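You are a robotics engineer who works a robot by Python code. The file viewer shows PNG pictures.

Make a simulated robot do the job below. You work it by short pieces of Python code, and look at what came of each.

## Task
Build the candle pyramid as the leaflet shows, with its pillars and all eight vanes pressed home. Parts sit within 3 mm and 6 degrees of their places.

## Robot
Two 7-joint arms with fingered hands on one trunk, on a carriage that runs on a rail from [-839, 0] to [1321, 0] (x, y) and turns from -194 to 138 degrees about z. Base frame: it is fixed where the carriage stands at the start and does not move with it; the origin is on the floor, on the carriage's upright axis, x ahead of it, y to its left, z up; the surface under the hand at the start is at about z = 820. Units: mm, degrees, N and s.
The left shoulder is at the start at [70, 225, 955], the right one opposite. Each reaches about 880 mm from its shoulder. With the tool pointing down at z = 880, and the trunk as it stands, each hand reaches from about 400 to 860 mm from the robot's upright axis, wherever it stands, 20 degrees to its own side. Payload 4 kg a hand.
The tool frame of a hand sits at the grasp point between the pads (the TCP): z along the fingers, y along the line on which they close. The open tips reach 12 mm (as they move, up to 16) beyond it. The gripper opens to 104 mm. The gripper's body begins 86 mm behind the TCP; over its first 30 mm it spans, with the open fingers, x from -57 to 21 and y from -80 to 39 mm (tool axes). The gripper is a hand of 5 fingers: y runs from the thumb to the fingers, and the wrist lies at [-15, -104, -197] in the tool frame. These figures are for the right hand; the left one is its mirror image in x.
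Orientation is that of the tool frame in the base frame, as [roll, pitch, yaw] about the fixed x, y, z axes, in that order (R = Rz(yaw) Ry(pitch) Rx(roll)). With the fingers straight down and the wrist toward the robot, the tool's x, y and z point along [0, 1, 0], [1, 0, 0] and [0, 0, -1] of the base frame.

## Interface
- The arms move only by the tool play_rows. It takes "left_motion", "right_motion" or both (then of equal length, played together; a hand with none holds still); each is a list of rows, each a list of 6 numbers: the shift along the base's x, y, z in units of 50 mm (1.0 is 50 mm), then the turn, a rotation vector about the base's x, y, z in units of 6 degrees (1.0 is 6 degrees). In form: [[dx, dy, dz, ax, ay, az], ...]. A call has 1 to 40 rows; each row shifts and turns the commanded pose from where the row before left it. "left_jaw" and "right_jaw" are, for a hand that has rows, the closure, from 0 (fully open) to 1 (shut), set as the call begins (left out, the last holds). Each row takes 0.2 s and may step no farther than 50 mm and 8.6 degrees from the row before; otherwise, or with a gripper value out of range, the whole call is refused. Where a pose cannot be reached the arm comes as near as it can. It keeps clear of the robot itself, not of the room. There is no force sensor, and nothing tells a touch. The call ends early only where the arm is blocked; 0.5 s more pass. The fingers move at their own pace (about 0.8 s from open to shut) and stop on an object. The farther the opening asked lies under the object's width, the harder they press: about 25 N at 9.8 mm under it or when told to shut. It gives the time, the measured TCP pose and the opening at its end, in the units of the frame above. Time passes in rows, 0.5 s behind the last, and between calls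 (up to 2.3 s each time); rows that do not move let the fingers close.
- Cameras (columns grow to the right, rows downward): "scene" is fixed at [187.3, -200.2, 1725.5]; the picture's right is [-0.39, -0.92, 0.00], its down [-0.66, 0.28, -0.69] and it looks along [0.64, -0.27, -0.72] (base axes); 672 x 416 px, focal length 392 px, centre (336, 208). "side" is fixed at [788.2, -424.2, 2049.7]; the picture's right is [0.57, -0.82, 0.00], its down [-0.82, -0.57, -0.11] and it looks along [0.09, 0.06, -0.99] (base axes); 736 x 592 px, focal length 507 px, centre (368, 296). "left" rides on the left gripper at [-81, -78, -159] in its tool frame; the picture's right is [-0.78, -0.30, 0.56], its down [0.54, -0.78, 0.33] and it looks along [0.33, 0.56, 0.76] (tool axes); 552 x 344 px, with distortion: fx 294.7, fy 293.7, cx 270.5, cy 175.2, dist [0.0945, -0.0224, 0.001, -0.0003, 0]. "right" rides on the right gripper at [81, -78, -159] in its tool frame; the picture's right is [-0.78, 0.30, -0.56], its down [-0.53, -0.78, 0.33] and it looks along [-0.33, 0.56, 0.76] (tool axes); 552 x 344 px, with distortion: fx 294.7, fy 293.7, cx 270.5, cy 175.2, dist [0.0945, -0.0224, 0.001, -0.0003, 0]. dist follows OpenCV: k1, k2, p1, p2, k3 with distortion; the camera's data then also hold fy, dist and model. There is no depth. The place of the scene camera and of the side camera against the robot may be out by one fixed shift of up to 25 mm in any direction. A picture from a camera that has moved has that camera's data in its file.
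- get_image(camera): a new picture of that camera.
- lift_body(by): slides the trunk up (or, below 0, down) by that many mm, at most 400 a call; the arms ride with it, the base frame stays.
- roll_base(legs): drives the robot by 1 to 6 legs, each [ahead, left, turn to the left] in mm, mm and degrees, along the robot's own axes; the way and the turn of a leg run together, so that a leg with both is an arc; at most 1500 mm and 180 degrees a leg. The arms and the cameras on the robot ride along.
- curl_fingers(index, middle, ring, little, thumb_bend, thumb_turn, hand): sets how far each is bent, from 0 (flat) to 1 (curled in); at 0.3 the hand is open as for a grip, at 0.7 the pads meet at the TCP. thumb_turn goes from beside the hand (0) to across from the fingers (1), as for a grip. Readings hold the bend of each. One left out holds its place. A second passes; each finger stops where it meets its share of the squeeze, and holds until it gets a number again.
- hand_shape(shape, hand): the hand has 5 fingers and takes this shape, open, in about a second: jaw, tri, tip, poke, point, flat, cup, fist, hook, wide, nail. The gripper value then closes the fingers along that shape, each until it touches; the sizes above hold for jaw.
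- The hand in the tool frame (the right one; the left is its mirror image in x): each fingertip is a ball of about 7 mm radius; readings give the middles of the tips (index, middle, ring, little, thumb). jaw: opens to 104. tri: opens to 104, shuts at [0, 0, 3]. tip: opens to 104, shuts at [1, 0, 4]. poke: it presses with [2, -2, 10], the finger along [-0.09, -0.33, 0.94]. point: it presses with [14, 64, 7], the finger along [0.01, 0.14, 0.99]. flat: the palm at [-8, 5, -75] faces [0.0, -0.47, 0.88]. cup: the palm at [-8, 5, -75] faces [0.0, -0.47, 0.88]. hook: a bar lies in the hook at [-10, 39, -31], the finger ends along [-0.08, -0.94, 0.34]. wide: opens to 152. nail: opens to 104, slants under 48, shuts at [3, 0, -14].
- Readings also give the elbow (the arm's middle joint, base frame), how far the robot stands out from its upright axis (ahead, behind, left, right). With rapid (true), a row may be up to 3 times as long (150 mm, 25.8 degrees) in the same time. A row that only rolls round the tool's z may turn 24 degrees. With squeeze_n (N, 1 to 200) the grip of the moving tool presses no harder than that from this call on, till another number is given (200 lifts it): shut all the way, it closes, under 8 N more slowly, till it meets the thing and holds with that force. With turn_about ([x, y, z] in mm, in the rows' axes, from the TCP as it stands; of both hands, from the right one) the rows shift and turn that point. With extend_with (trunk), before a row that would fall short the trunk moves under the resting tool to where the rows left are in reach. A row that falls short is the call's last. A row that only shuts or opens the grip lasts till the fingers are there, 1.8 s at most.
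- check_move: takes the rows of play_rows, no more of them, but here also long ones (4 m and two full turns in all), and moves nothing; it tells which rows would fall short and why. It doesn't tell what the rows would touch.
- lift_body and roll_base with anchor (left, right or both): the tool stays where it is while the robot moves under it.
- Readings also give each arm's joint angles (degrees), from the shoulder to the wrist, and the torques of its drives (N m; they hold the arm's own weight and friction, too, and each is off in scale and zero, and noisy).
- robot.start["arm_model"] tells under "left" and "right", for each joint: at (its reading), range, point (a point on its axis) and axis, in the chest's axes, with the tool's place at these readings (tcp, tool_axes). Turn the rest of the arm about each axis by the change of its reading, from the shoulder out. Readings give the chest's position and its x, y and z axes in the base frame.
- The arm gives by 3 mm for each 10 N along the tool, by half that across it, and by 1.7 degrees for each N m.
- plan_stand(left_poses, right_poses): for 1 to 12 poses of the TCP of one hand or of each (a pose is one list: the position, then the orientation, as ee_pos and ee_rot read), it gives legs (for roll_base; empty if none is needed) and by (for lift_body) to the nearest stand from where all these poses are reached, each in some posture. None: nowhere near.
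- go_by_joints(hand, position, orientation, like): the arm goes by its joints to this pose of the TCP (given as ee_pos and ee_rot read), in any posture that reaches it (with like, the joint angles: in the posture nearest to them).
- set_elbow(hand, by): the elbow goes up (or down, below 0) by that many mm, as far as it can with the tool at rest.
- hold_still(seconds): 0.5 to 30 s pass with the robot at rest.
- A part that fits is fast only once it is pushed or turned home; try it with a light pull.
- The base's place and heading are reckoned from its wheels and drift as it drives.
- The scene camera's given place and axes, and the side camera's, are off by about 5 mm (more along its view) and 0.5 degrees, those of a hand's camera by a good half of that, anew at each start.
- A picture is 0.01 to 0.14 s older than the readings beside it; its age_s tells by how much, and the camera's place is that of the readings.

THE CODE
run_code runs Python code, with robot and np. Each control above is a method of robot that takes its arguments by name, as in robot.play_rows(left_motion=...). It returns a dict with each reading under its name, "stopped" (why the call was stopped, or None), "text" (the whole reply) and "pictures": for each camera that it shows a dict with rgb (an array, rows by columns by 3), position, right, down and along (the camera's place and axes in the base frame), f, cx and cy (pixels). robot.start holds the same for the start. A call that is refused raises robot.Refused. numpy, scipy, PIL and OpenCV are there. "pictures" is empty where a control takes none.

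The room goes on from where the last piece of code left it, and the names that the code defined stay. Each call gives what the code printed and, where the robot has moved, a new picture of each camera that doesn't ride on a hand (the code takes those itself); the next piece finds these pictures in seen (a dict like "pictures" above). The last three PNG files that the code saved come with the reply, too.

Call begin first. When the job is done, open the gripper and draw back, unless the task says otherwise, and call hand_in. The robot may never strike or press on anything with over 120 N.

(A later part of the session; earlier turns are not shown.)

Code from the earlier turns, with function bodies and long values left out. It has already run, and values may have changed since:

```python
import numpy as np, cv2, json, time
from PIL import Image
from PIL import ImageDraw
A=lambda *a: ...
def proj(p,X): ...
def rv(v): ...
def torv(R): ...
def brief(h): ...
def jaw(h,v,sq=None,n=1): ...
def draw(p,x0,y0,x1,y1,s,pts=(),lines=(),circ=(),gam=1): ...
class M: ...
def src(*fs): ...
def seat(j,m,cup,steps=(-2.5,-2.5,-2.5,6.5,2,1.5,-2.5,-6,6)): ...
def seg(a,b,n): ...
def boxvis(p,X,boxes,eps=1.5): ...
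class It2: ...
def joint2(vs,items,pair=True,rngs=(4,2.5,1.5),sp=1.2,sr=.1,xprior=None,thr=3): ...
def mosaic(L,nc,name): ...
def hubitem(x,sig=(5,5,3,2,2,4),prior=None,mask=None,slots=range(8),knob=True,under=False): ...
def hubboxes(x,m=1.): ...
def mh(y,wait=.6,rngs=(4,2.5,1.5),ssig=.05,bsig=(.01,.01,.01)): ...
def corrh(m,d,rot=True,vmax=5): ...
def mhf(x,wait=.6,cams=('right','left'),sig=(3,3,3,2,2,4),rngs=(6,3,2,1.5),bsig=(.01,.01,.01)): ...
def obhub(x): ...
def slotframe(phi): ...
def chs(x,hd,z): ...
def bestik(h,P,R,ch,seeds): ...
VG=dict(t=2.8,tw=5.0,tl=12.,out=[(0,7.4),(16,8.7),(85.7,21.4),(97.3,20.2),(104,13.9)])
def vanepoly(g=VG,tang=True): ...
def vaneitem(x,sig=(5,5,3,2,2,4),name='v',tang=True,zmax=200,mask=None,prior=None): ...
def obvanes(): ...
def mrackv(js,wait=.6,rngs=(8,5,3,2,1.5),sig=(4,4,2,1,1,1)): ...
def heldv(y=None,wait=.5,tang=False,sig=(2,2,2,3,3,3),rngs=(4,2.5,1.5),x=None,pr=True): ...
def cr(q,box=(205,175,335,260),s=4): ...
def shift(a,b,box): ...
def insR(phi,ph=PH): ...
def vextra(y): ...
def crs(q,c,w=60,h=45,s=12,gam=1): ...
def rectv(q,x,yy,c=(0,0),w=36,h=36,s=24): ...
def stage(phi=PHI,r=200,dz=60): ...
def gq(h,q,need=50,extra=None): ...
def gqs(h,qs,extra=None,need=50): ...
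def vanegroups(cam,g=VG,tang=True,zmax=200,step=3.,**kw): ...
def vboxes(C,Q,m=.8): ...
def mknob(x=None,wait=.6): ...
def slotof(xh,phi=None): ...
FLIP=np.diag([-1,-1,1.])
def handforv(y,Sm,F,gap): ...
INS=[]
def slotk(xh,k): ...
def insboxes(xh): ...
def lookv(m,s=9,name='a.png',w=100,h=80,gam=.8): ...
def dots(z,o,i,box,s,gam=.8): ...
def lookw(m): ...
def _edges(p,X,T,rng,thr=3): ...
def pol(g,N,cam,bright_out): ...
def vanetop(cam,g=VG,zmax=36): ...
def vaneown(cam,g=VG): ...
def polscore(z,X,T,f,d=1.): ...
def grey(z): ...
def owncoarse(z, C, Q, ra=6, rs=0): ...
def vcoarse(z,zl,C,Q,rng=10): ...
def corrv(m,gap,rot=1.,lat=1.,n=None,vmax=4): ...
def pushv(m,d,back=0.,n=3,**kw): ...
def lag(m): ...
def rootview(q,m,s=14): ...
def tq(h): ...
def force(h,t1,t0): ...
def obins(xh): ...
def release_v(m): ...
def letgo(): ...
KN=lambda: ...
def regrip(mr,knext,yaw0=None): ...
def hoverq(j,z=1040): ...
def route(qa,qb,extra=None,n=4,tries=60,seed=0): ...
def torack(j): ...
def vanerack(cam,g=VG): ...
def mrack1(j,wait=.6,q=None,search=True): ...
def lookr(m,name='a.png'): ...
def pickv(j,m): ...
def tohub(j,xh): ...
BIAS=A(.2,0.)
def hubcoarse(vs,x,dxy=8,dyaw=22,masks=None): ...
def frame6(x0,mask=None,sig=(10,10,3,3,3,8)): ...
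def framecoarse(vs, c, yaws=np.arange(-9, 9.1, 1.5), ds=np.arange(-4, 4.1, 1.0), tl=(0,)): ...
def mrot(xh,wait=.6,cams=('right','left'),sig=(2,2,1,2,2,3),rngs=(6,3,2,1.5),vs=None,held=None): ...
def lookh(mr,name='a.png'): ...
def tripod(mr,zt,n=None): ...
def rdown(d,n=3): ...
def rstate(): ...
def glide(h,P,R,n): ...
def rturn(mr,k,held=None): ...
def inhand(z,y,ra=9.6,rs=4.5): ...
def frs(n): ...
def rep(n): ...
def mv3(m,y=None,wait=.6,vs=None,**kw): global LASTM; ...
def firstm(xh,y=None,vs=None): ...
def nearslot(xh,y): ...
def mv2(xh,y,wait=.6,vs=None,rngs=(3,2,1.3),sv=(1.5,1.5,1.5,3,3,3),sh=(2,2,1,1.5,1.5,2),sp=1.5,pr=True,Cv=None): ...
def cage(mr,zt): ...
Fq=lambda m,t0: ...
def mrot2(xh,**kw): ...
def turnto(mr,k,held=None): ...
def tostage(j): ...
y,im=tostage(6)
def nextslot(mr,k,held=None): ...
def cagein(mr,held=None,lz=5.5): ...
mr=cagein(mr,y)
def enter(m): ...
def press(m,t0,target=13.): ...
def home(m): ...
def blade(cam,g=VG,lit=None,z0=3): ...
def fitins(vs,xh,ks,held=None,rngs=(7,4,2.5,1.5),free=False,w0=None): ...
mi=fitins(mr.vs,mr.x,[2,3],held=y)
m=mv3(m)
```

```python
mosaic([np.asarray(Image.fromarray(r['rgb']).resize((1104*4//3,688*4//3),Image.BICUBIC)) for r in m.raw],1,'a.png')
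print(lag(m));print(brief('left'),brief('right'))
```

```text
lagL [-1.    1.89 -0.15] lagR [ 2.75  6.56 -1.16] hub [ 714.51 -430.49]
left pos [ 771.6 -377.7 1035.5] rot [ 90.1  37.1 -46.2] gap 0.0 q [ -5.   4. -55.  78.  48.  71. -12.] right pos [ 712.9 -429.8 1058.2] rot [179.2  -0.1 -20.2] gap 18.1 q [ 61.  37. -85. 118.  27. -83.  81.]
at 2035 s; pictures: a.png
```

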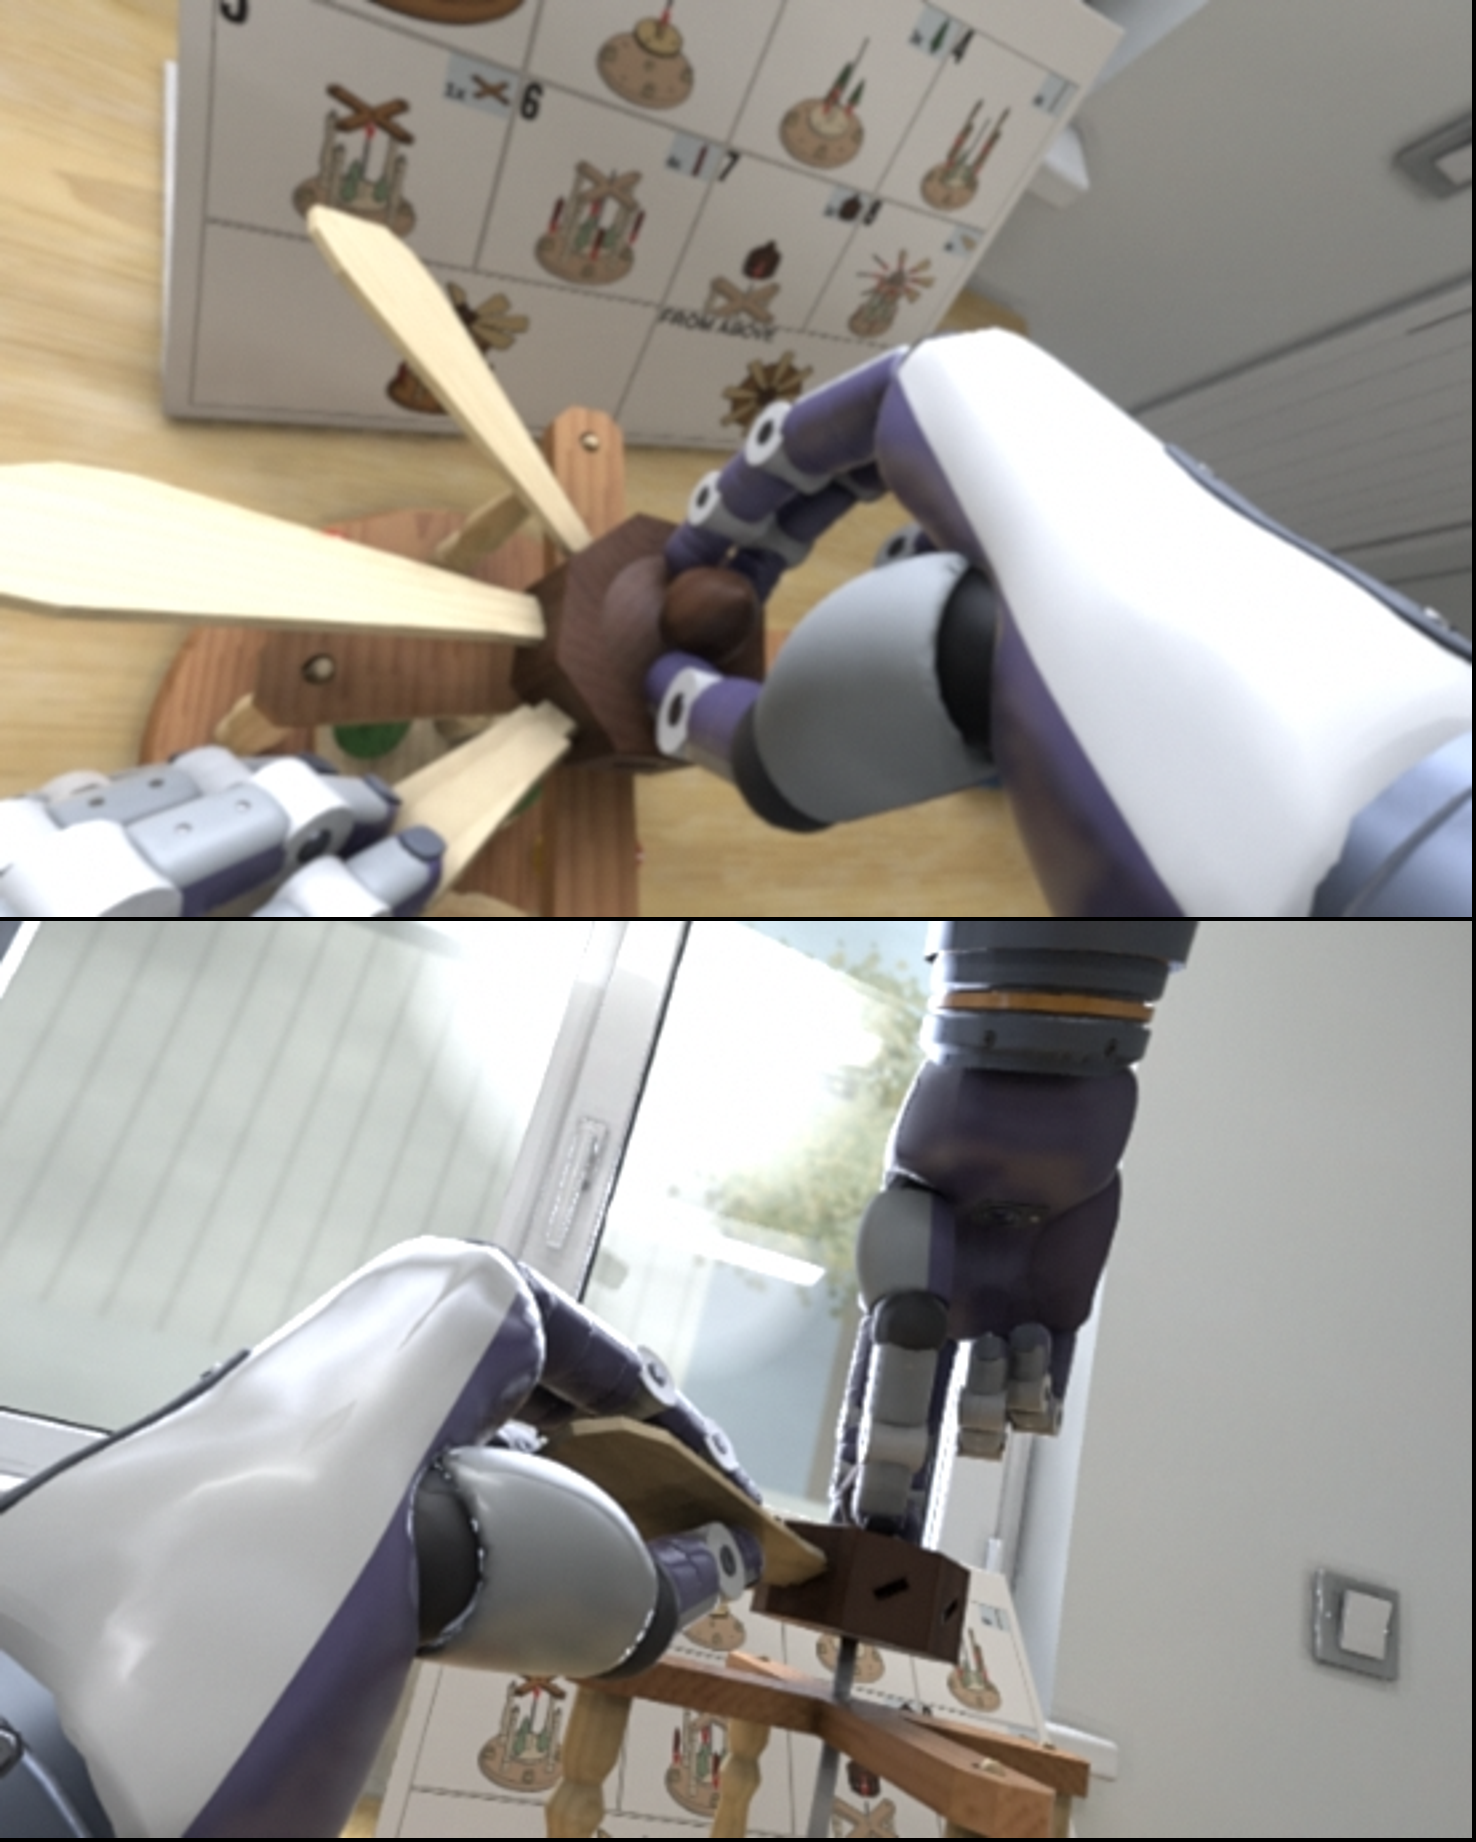

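```python
corrv(m,-6.5,rot=.8,lat=0,n=3);m=mv3(m);print(lag(m))
t0=tq('left'),tq('right')
corrv(m,-8.5,rot=.5,lat=0,n=3);m=mv3(m);print(lag(m),*Fq(m,t0))
r_=[m.raw[0]]
corrv(m,-10.5,rot=.5,lat=0,n=3);m=mv3(m);print(lag(m),*Fq(m,t0));r_.append(m.raw[0])
mosaic([rootview(r,m) for r in r_],2,'b.png')
```

```text
2037.1 e [ 0.25  0.4  -6.67] rot [-0.5 -0.6 -0.8] | hub [ 714.6 -429.3 1045.7    3.1   -0.7 -137.9] y [ 1.2 -0.4 45. ] [ 2.5 -1.8  3.4] ['54/80', '82/97', '39/42', '37/45']
lagL [-0.28 -1.03  0.98] lagR [ 2.91  6.65 -0.9 ] hub [ 714.61 -429.31]
  searched [26.63 -0.6  -0.6   0.75 -0.75] [29.22 -0.5   0.  ]
2039.8 e [-0.01 -0.26 -8.92] rot [-0.8  1.3  0.5] | hub [ 714.5 -428.9 1046.     2.2   -0.6 -140.1] y [ 3.  -1.6 46.1] [ 4.  -2.3  3.3] ['50/80', '84/100', '25/39', '38/43']
lagL [ 0.47 -0.35  1.69] lagR [ 2.98  6.96 -1.84] hub [ 714.48 -428.88] [ 0.63  0.54 -2.44] [ 0.57 -0.52  0.19]
  searched [25.89 -1.2  -1.2   1.5  -1.5 ] [28.49 -2.5   0.  ]
2041.6 e [  0.03  -0.41 -11.37] rot [-1.3  0.3  0.3] | hub [ 715.2 -429.6 1046.1    3.2   -0.8 -137.7] y [ 0.9 -2.3 46.9] [ 4.3 -0.7  2.7] ['52/81', '83/98', '29/35', '40/43']
lagL [-0.09  0.87  1.4 ] lagR [ 3.59  6.82 -1.8 ] hub [ 715.18 -429.58] [ 2.46  1.24 -1.9 ] [ 0.77 -0.43  0.67]
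at 2042 s; pictures: scene, side, b.png
```

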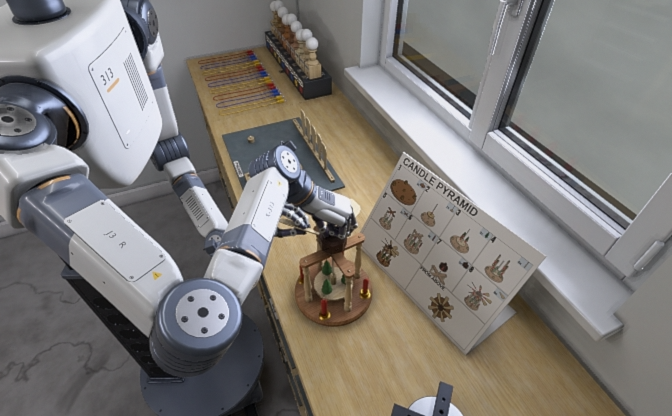

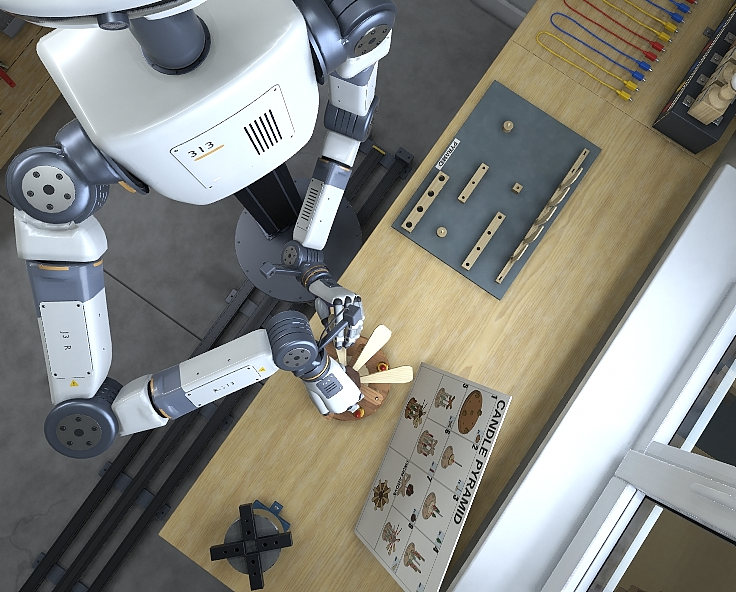

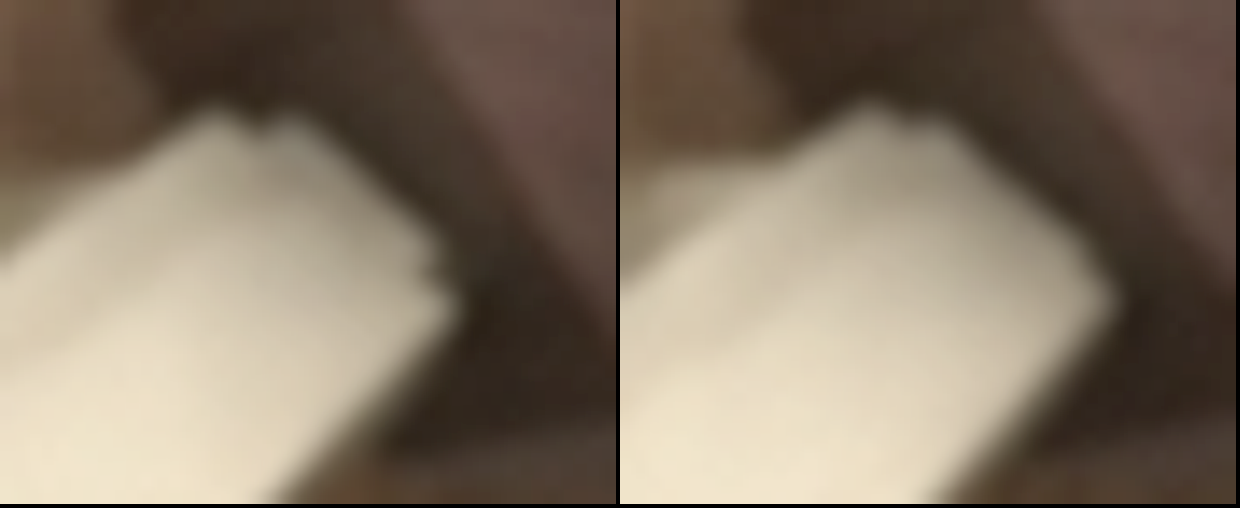

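```python
def press2(m,t0,target=20.,steps=((2.5,1.5),(2.5,1.7),(2.5,2),(2.5,2),(2,1.6),(1.8,1.4),(1.5,1.2),(1.3,1.),(1.2,.9),(1.2,.9))):
    x0=m.x.copy();dl=dr=0;ims=[]
    for d,b in steps:
        pushv(m,d,b,n=3);dl+=d;dr+=b
        try: m=mv3(m,wait=.5)
        except RuntimeError: pushv(m,-dl*.7,-dr*.8,n=4);raise
        f=Fq(m,t0);print('    F',*f,lag(m));ims.append(rootview(m.raw[0],m,10))
        if np.linalg.norm(m.x[:2]-x0[:2])>5.5 or abs(m.x[5]-x0[5])>6: print('hub gives way');break
        if -f[0][2]>target: break
    return m,dl,dr,ims
m,dl,dr,ims=press2(m,t0,target=19)
pushv(m,-dl*.7,-dr*.9,n=5);m=mv3(m);print('eased',*Fq(m,t0),lag(m));ims.append(rootview(m.raw[0],m,10))
mosaic(ims,4,'b.png')
```

```text
2043.3 e [ -0.    -0.49 -11.94] rot [-0.7  0.5  0.6] | hub [ 713.5 -430.5 1046.2    3.5   -0.2 -138.6] y [ 1.1 -2.3 46.1] [ 4.1 -1.3  1.7] ['51/79', '80/99', '27/33', '39/41']
    F [ 0.79  0.47 -4.42] [-0.59 -0.61  1.74] lagL [-0.08  1.87  2.28] lagR [ 3.5   6.94 -2.82] hub [ 713.55 -430.49]
2045.0 e [  0.23  -0.44 -11.73] rot [-1.4 -0.3 -0.2] | hub [ 713.8 -430.5 1046.2    4.     0.5 -137.8] y [ 1.1 -2.3 45.3] [ 4.  -1.3  1.6] ['56/78', '80/99', '28/33', '39/41']
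    F [ 1.41  0.64 -9.46] [-0.46 -0.75  5.73] lagL [0.81 0.87 3.83] lagR [ 3.47  7.79 -3.57] hub [ 713.84 -430.55]
2046.6 e [  0.18  -0.61 -11.82] rot [-2.  -0.5 -0.1] | hub [ 713.7 -430.8 1046.5    3.3    1.1 -137.5] y [ 1.5 -2.3 44.8] [ 3.7 -1.9  1.5] ['55/79', '82/97', '27/32', '37/41']
    F [ 0.98  1.58 -9.23] [-0.44 -1.48  8.36] lagL [0.04 1.24 5.7 ] lagR [ 4.06  7.93 -5.51] hub [ 713.7  -430.79]
2048.3 e [  0.2   -0.71 -11.98] rot [-3.3 -0.8 -0.6] | hub [ 712.7 -432.4 1046.4    2.8    2.2 -136.5] y [ 1.8 -2.  45.3] [ 3.6 -2.1  1.7] ['55/78', '77/97', '27/32', '39/41']
    F [  0.71   0.68 -12.82] [-1.5  -1.07 10.53] lagL [-0.29  0.95  5.19] lagR [ 4.95  8.15 -7.2 ] hub [ 712.71 -432.36]
2050.0 e [  0.24  -1.03 -12.21] rot [-5.3 -0.9 -1. ] | hub [ 712.2 -431.9 1046.1    1.5    3.2 -136. ] y [ 1.4 -2.4 45. ] [ 3.8 -2.9  2.3] ['51/76', '83/98', '27/32', '41/41']
    F [  0.53   1.78 -16.01] [-1.71 -2.28 14.09] lagL [ 0.26 -2.02  7.53] lagR [ 4.57  8.27 -8.51] hub [ 712.18 -431.91]
2051.5 e [  0.25  -1.05 -12.43] rot [-5.5 -1.  -0.6] | hub [ 712.4 -432.  1046.     0.6    3.2 -136.5] y [ 1.2 -2.6 44.4] [ 3.8 -3.8  2.8] ['57/79', '82/101', '26/32', '41/41']
    F [  0.65   1.88 -18.6 ] [-0.38 -2.37 14.85] lagL [-0.65 -0.19  8.57] lagR [ 4.93  7.43 -9.72] hub [ 712.42 -431.98]
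2052.9 e [  0.26  -1.03 -12.48] rot [-5.5 -1.2 -0.6] | hub [ 712.  -431.4 1045.9    0.6    3.4 -137.2] y [ 1.5 -2.2 43.2] [ 4.1 -4.5  2.7] ['55/78', '84/101', '25/31', '40/41']
    F [  0.45   2.06 -20.46] [-1.76 -2.08 16.43] lagL [-0.7  -1.67  9.32] lagR [  5.1    7.59 -10.82] hub [ 712.04 -431.36]
2055.1 e [  0.    -0.6  -12.35] rot [-1.6 -0.7 -0. ] | hub [ 713.2 -430.  1046.     3.1    0.9 -140.1] y [ 1.6 -1.9 45.6] [ 5.  -4.   1.8] ['55/78', '78/101', '26/32', '29/41']
eased [-0.48 -0.06 -5.09] [ 1.18 -1.7   1.51] lagL [-0.67  0.68  3.4 ] lagR [ 4.33  7.98 -1.9 ] hub [ 713.18 -430.02]
at 2056 s; pictures: scene, side, b.png
```

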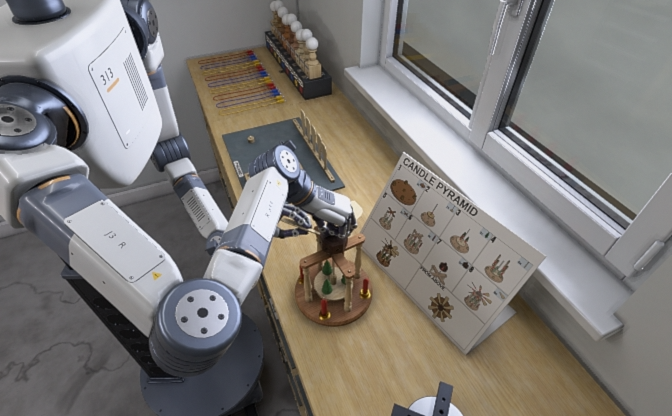

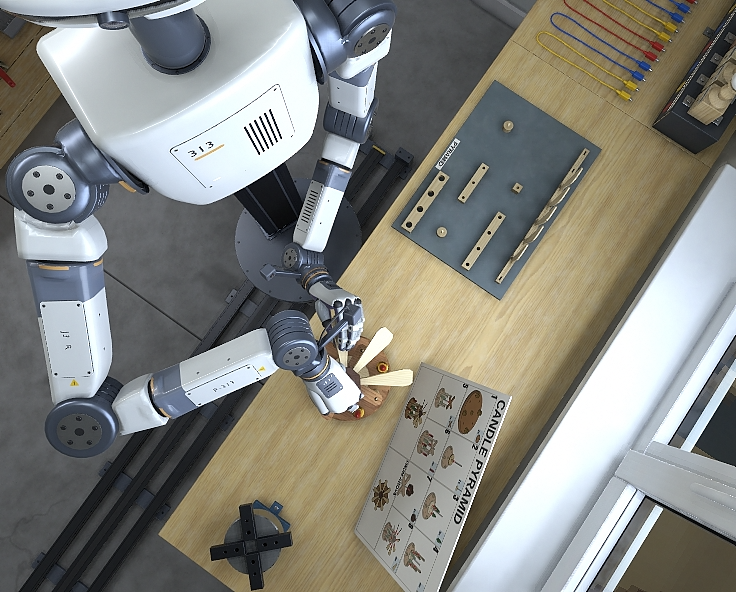

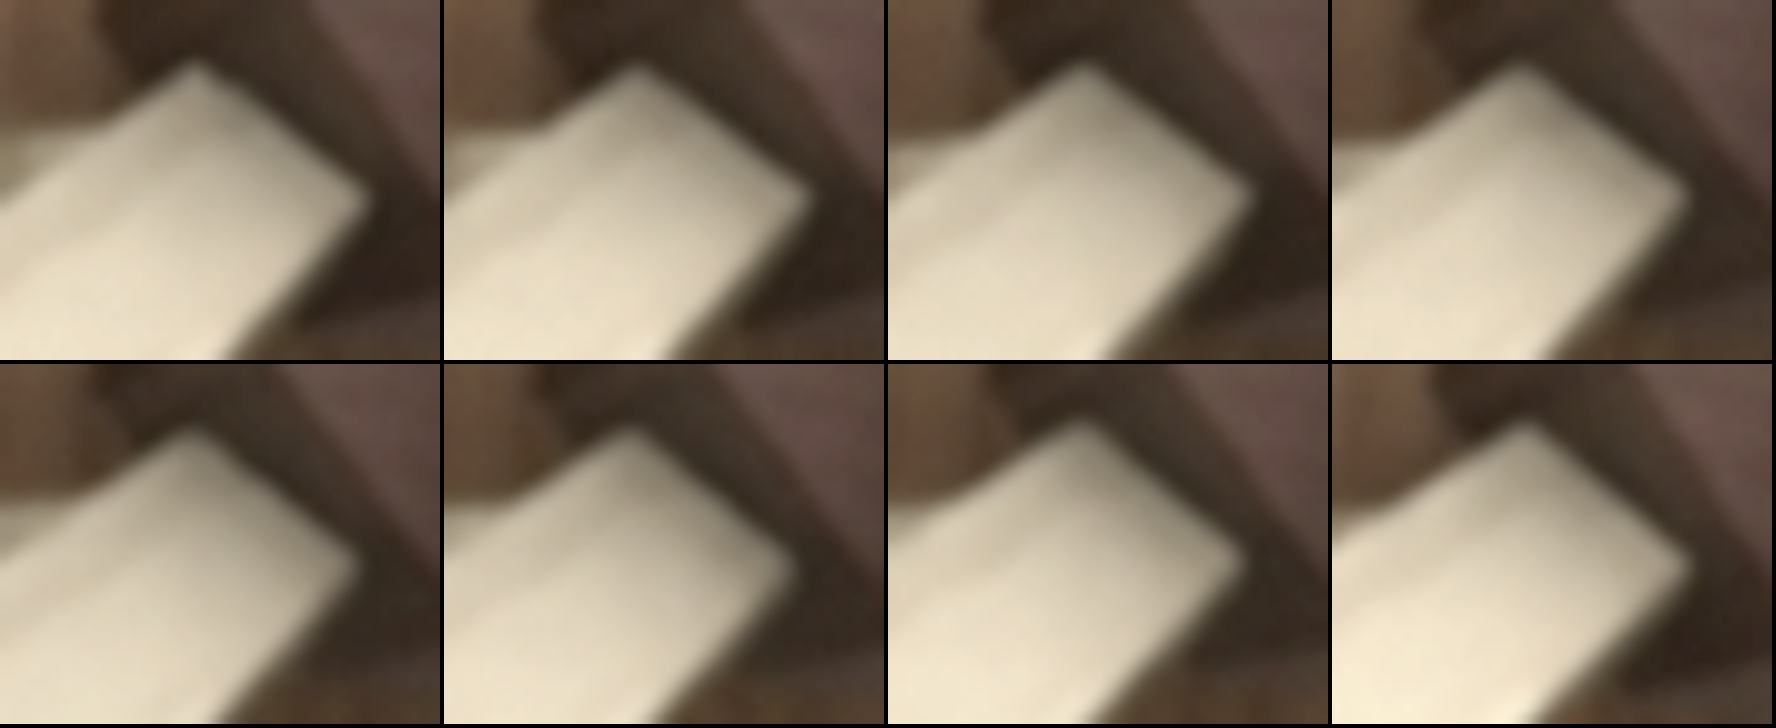

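```python
def pulltest(m,t0,lim=3.5,nmax=9,d=1.2,b=.3):
    ims=[];tot=0;ok=False
    for i in range(nmax):
        pushv(m,-d,-b,n=2);tot+=d;m=mv3(m,wait=.5);f=Fq(m,t0);print('    pull F',*f,lag(m));ims.append(rootview(m.raw[0],m,10))
        if m.e[2]>-9.5: break
        if f[0][2]>lim: ok=True;break
    return m,ok,tot,ims
m,ok,tot,ims=pulltest(m,t0,lim=4)
print(ok,tot)
mosaic(ims,4,'b.png')
```

```text
2057.1 e [ -0.13  -0.49 -12.1 ] rot [-1.8 -0.6 -0.2] | hub [ 713.  -430.2 1046.3    3.7    0.6 -139.1] y [ 0.6 -2.3 44.4] [ 5.1 -2.9  1.8] ['49/80', '79/101', '26/31', '39/41']
    pull F [-0.13  0.52 -1.99] [-0.12 -0.73  0.17] lagL [-0.47  0.82  0.84] lagR [ 4.34  7.47 -1.05] hub [ 712.98 -430.19]
2058.7 e [  0.24  -0.75 -12.27] rot [-3.1 -1.  -0.3] | hub [ 714.6 -429.5 1046.     3.1    0.4 -138.2] y [ 0.4 -2.4 45. ] [ 5.6 -2.9  2.5] ['52/80', '83/99', '27/32', '39/41']
    pull F [ 1.01  0.1  -1.57] [ 0.87 -0.63  0.03] lagL [-1.67  0.74  2.27] lagR [ 3.32  7.22 -0.94] hub [ 714.57 -429.45]
2060.3 e [  0.22  -0.73 -12.48] rot [-3.4 -1.   0.5] | hub [ 714.7 -427.7 1046.4    2.     0.1 -138.6] y [-0.  -3.  44.1] [ 5.7 -3.4  2.7] ['45/79', '85/100', '27/32', '40/41']
    pull F [ 0.43  1.57 -0.49] [ 1.33  0.16 -0.74] lagL [-0.38  0.35  1.94] lagR [ 3.02  7.63 -0.61] hub [ 714.74 -427.67]
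2061.7 e [  0.23  -0.75 -12.1 ] rot [-3.2 -0.8  0.6] | hub [ 714.6 -427.2 1046.3    1.9   -0.1 -139.2] y [-0.1 -3.1 44.5] [ 6.  -3.7  3. ] ['47/77', '77/100', '28/32', '38/41']
    pull F [2.1  1.16 3.22] [-0.56  0.17 -2.43] lagL [-0.61  0.4   0.55] lagR [ 2.68  7.75 -0.68] hub [ 714.6  -427.23]
2063.3 e [ 0.39  0.22 -6.77] rot [-1.9 -1.5 -1.1] | hub [ 714.  -429.6 1046.1    3.1   -0.3 -138.2] y [ 0.7 -1.1 44.7] [ 4.8 -3.   3.7] ['53/80', '85/102', '38/41', '37/45']
    pull F [0.54 0.34 1.04] [ 0.44 -0.93 -1.26] lagL [-1.07  1.11  2.65] lagR [ 2.72  8.19 -1.24] hub [ 714.01 -429.55]
False 6.0
at 2063 s; pictures: scene, side, b.png
```

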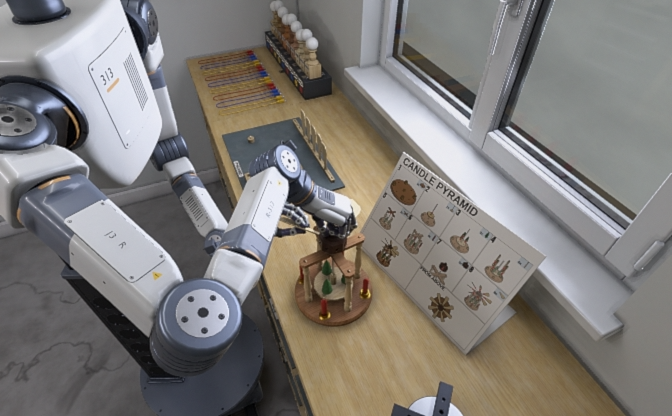

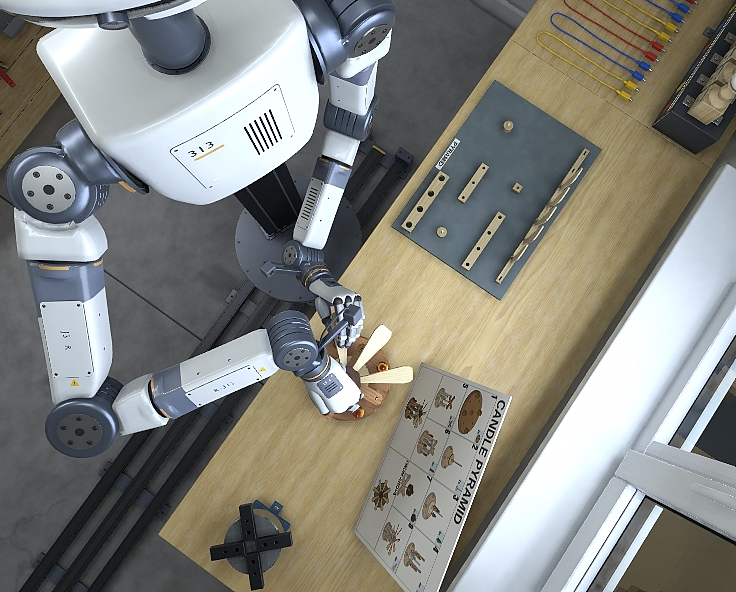

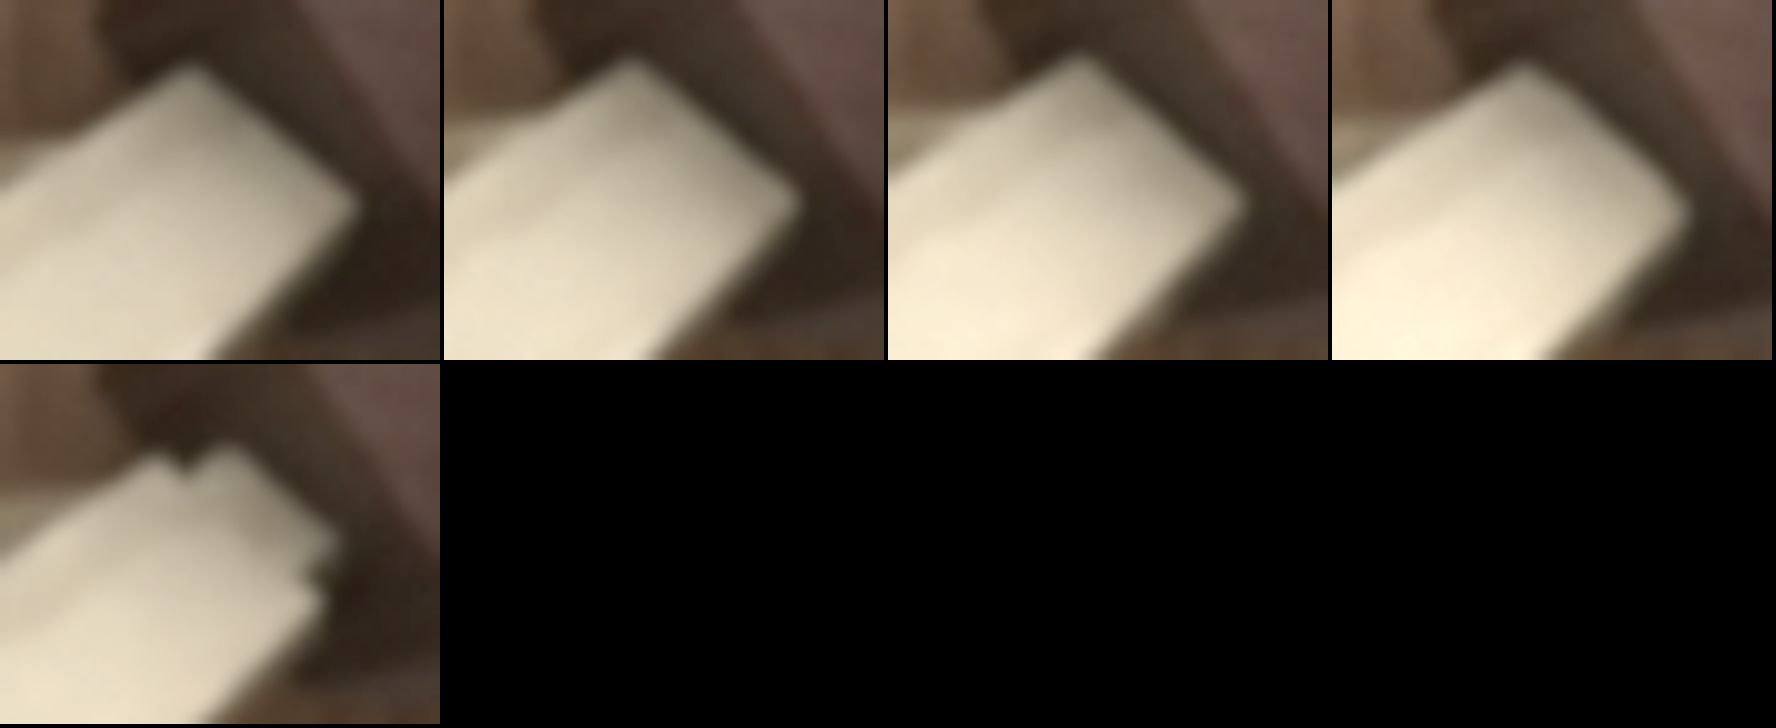

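```python
corrv(m,-8,rot=.7,lat=0,n=3);m=mv3(m);print(lag(m),*Fq(m,t0));ims=[rootview(m.raw[0],m,10)]
m,dl,dr,im2=press2(m,t0,target=11,steps=((2,0),(1.2,.3),(1.2,.7),(1.5,1.),(2,1.6),(2,1.6),(1.8,1.4),(1.5,1.2),(1.3,1.),(1.2,.9)));ims+=im2
print(dl,dr)
mosaic(ims,4,'b.png')
```

```text
2065.1 e [ 0.29  0.43 -8.1 ] rot [ 1.1 -1.1  0.6] | hub [ 714.4 -429.8 1046.1    4.5   -0.2 -137.5] y [ 0.1 -1.9 42.3] [ 3.2 -2.1  1.3] ['56/81', '68/98', '31/39', '42/44']
lagL [-1.05  1.42  2.09] lagR [ 4.29  6.99 -0.45] hub [ 714.36 -429.77] [ 0.63  0.62 -0.44] [ 0.12 -1.28 -0.25]
2067.0 e [ 0.32  0.71 -8.33] rot [ 0.1  0.1 -0.8] | hub [ 713.6 -430.  1046.     3.8    0.  -137.6] y [ 1.1 -1.1 42.7] [ 3.8 -1.5  3.2] ['56/78', '79/101', '36/37', '37/43']
    F [ 1.58 -0.08 -3.01] [ 0.07 -0.95  0.15] lagL [-0.08  2.59  2.17] lagR [ 4.23  6.91 -0.75] hub [ 713.62 -429.99]
2068.6 e [  0.01   0.17 -12.15] rot [-0.1 -0.3  0.8] | hub [ 715.1 -429.6 1046.2    4.3    0.  -137.4] y [ 0.8 -2.4 42.3] [ 4.  -1.4  1.2] ['55/80', '75/100', '29/31', '40/41']
    F [ 0.86 -0.13 -2.41] [-0.6  -1.14  0.06] lagL [-1.12  1.71  1.83] lagR [ 3.85  7.22 -0.56] hub [ 715.05 -429.59]
2070.3 e [ -0.07  -0.46 -12.26] rot [-2.1 -0.9  0.4] | hub [ 714.1 -429.4 1046.2    3.5    0.6 -137.2] y [ 1.  -2.3 44.3] [ 5.3 -2.6  2. ] ['57/79', '82/101', '27/31', '40/41']
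    F [ 0.51 -0.02 -4.62] [ 0.25 -0.67  2.31] lagL [-0.23 -0.14  1.56] lagR [ 3.65  7.13 -1.48] hub [ 714.14 -429.4 ]
2072.1 e [ -0.13  -0.62 -12.18] rot [-2.3 -1.  -0.2] | hub [ 713.4 -430.4 1046.1    3.5    1.2 -137.1] y [ 1.  -2.1 44.6] [ 5.2 -2.9  2. ] ['56/80', '87/101', '26/31', '40/41']
    F [ 0.43  0.64 -6.01] [ 0.56 -0.45  5.08] lagL [0.43 1.29 2.76] lagR [ 2.65  6.84 -3.45] hub [ 713.44 -430.39]
2073.7 e [ -0.11  -0.57 -12.23] rot [-2.6 -1.1 -0.2] | hub [ 712.1 -430.6 1046.4    3.4    1.2 -137.8] y [ 0.3 -2.6 43.9] [ 5.8 -3.6  2.1] ['53/78', '82/97', '26/31', '41/41']
    F [  1.13   0.72 -11.92] [ 0.8  -0.52  8.32] lagL [0.4  0.48 3.52] lagR [ 3.64  6.72 -5.01] hub [ 712.07 -430.62]
7.9 3.6
at 2074 s; pictures: scene, side, b.png
```

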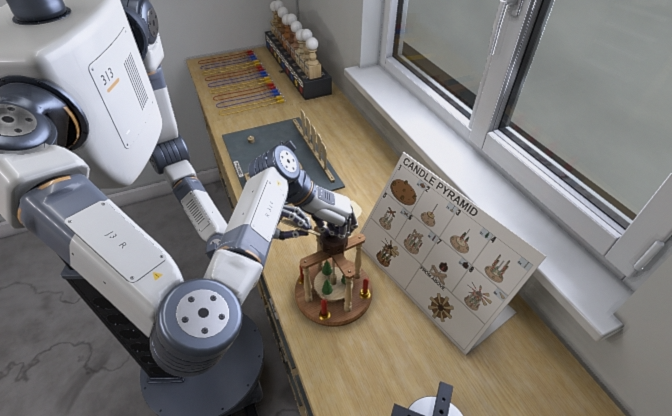

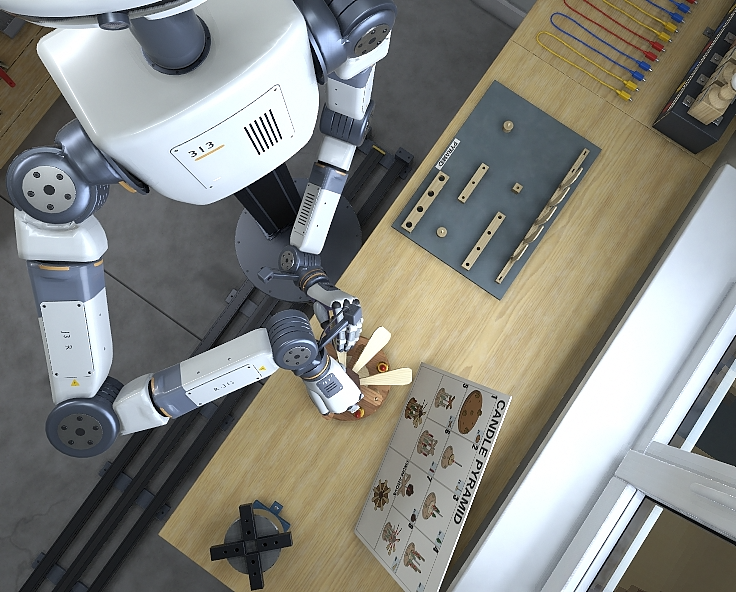

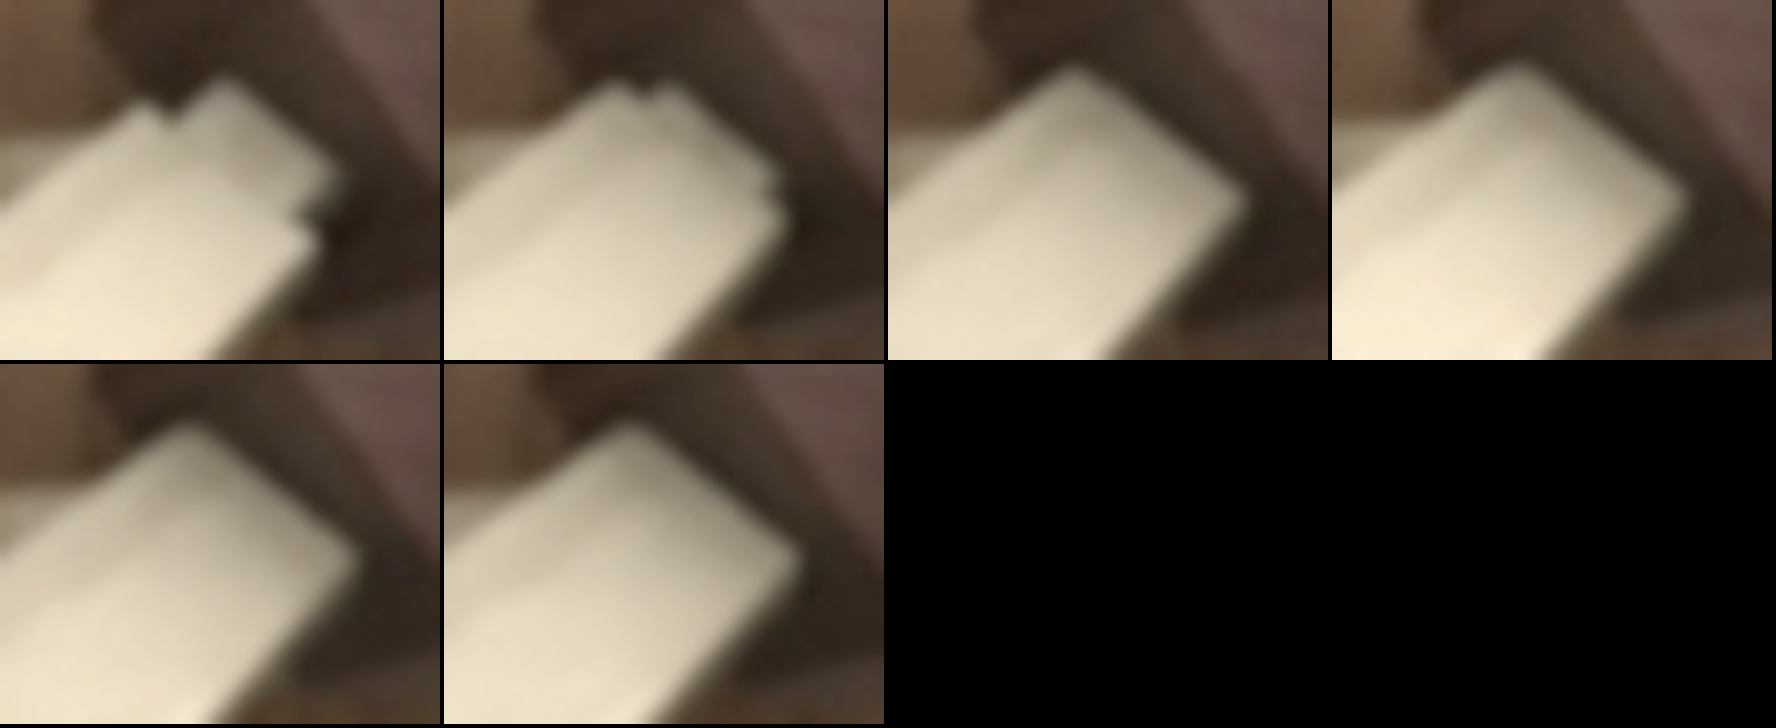

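```python
pushv(m,-3.5,-3.3,n=4);m=mv3(m);print('eased',*Fq(m,t0),lag(m))
release_v(m);mr=mrot(m.x)
mf=fitins(mr.raw,mr.x,[2,3,4],free=True)
def roots(z,raw,xh,ks,s=10):
    return [crs(raw,proj(z,slotk(xh,k)[0]+slotk(xh,k)[1][:,2]*4),44,36,s,.8) for k in ks]
mosaic(roots(mf.vs[0],mr.raw[0],mf.x,INS)+roots(mf.vs[1],mr.raw[1],mf.x,INS),3,'b.png')
mosaic([np.asarray(Image.fromarray(r['rgb']).resize((1104,688),Image.BICUBIC)) for r in mr.raw],1,'a.png')
```

```text
2075.7 e [ -0.14  -0.37 -12.02] rot [-1.9 -1.   0.4] | hub [ 712.  -429.4 1046.4    3.3    0.3 -138.3] y [-0.1 -2.9 43.6] [ 5.9 -3.5  2. ] ['57/77', '79/98', '27/31', '40/41']
eased [ 0.4   0.65 -5.11] [ 0.92 -1.54  2.33] lagL [-0.    0.57  2.1 ] lagR [ 2.97  7.09 -3.29] hub [ 711.96 -429.41]
gap 20.3
hub [ 712.6 -430.2 1046.4    1.6   -0.2 -137. ] top in tool [-0.4 -2.2 12.9] ['39/69', '72/84', '70/110', '106/139'] D [[-1.6, -1.3, 0.4], [-0.8, 0.5, -0.2]] yaw 6.3
hub [ 713.6 -429.4 1046.5    1.3   -0.2 -136.8]
 vane 2 root [-0.72 -0.14 -0.49] rot [-1.1  1.5 -0.9] ['63/70']
 vane 3 root [0.13 0.34 0.34] rot [ 0.  -0.2 -0.2] ['50/56', '12/29']
 vane 4 root [-0.6  -0.15 -0.63] rot [-3.4 -0.2  1.5] ['24/31', '10/62']
at 2081 s; pictures: scene, side, b.png, a.png
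```

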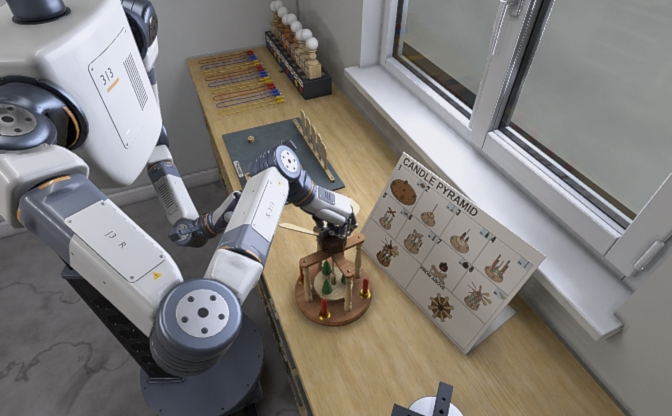

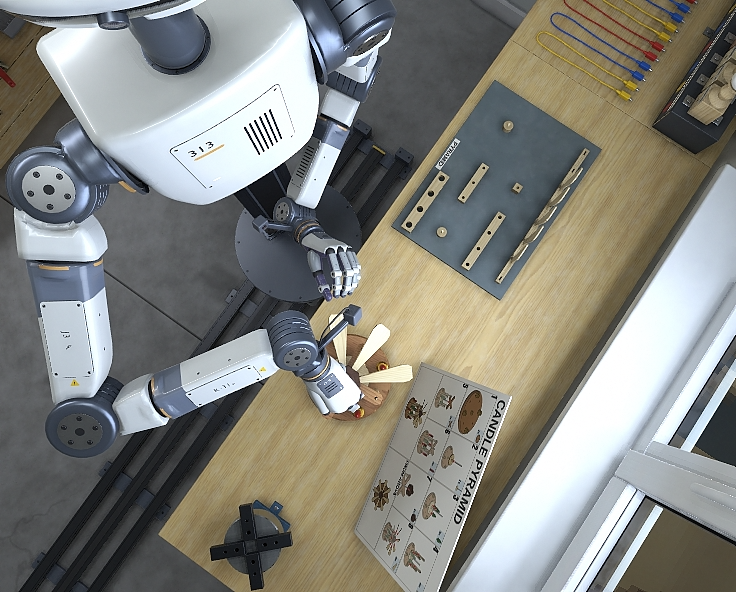

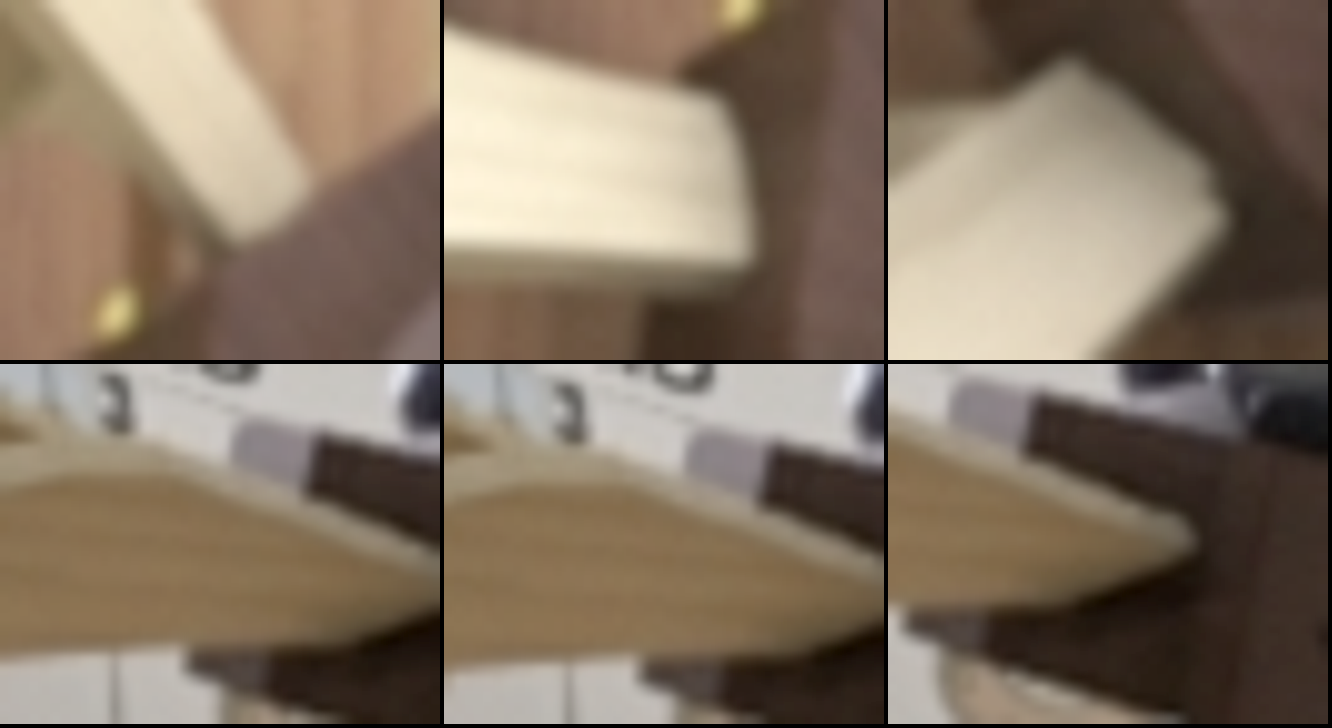

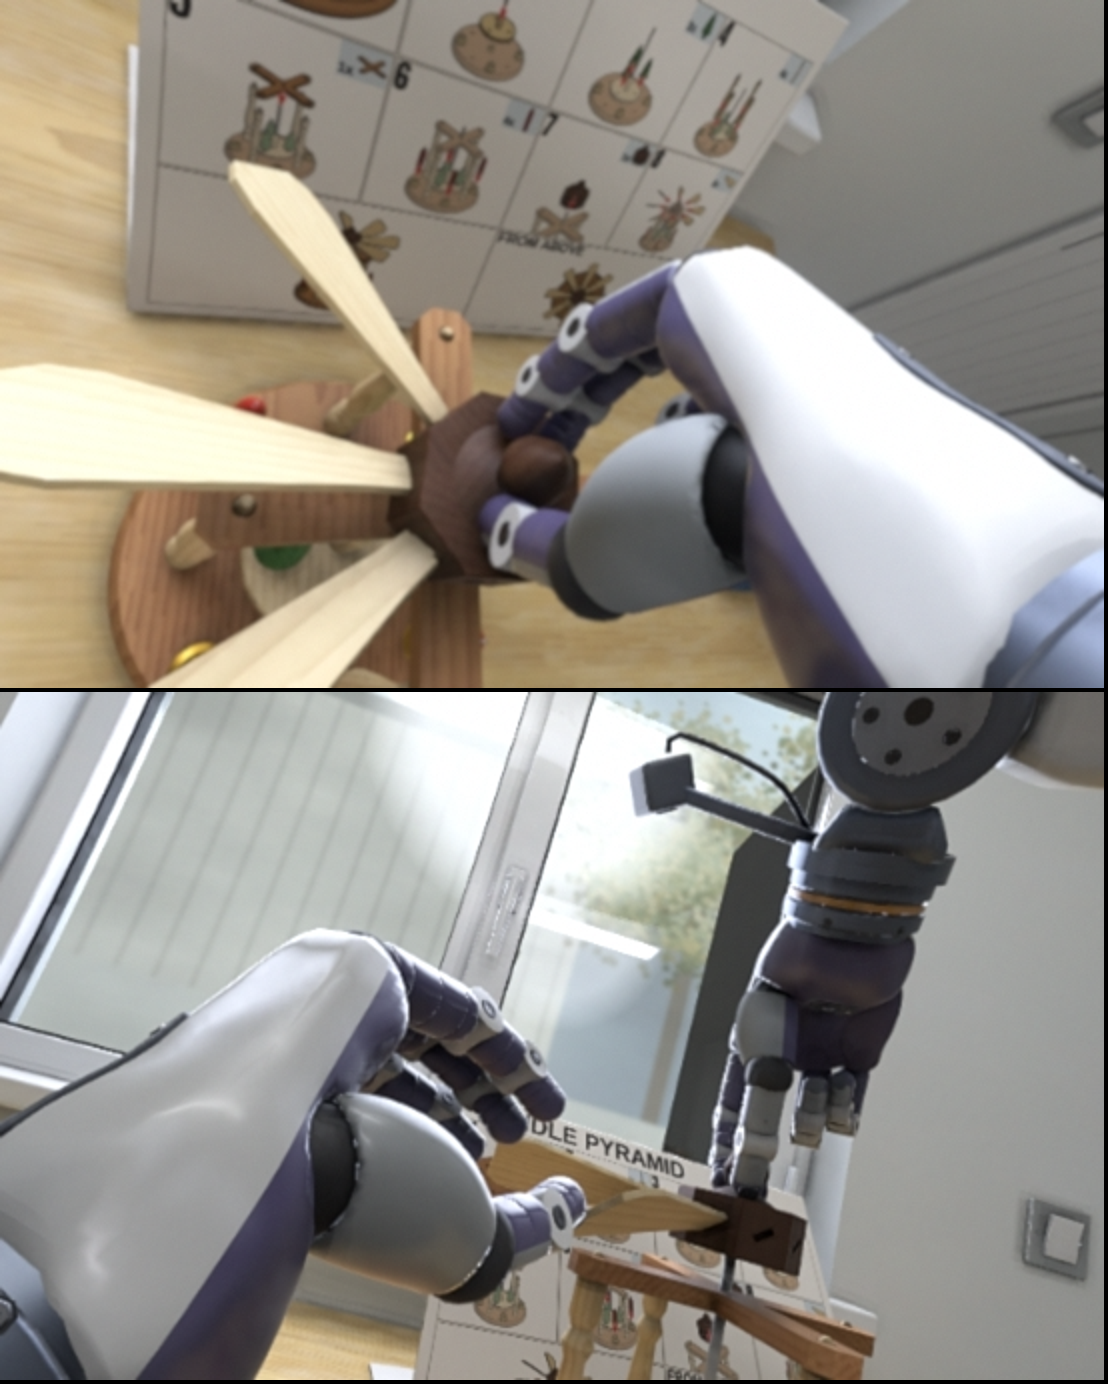

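```python
def outl(C,Q,side=0):
    o=VG['out'];P=[(-w,side,z) for z,w in o]+[(w,side,z) for z,w in o[::-1]];P.append(P[0]);P=A(P)
    return np.vstack([np.linspace(P[i],P[i+1],max(2,int(np.linalg.norm(P[i+1]-P[i])/2))) for i in range(len(P)-1)])@Q.T+C
def ideal(z,xh,ks):
    X=[]
    for k in ks:
        Sm,F=slotk(xh,k);Q=F@FLIP;s=np.sign((Q.T@(z['position']-Sm))[1]);X.append(outl(Sm,Q,1.5*s))
    return np.vstack(X)
def over(z,X,box,s,gam=.8,r=1.3):
    x0,y0,x1,y1=box;im=Image.fromarray(draw(z,x0,y0,x1,y1,s,gam=gam));d=ImageDraw.Draw(im)
    for u,v in (proj(z,X)+.5-A(x0,y0))*s: d.ellipse([u-r,v-r,u+r,v+r],fill=(255,0,0))
    return np.asarray(im)
mosaic([over(mf.vs[1],ideal(mf.vs[1],mf.x,[3,4]),(230,200,420,300),8),over(mf.vs[0],ideal(mf.vs[0],mf.x,[2,3,4]),(0,70,300,344),5)],1,'a.png')
```

```text
at 2081 s; pictures: a.png
```

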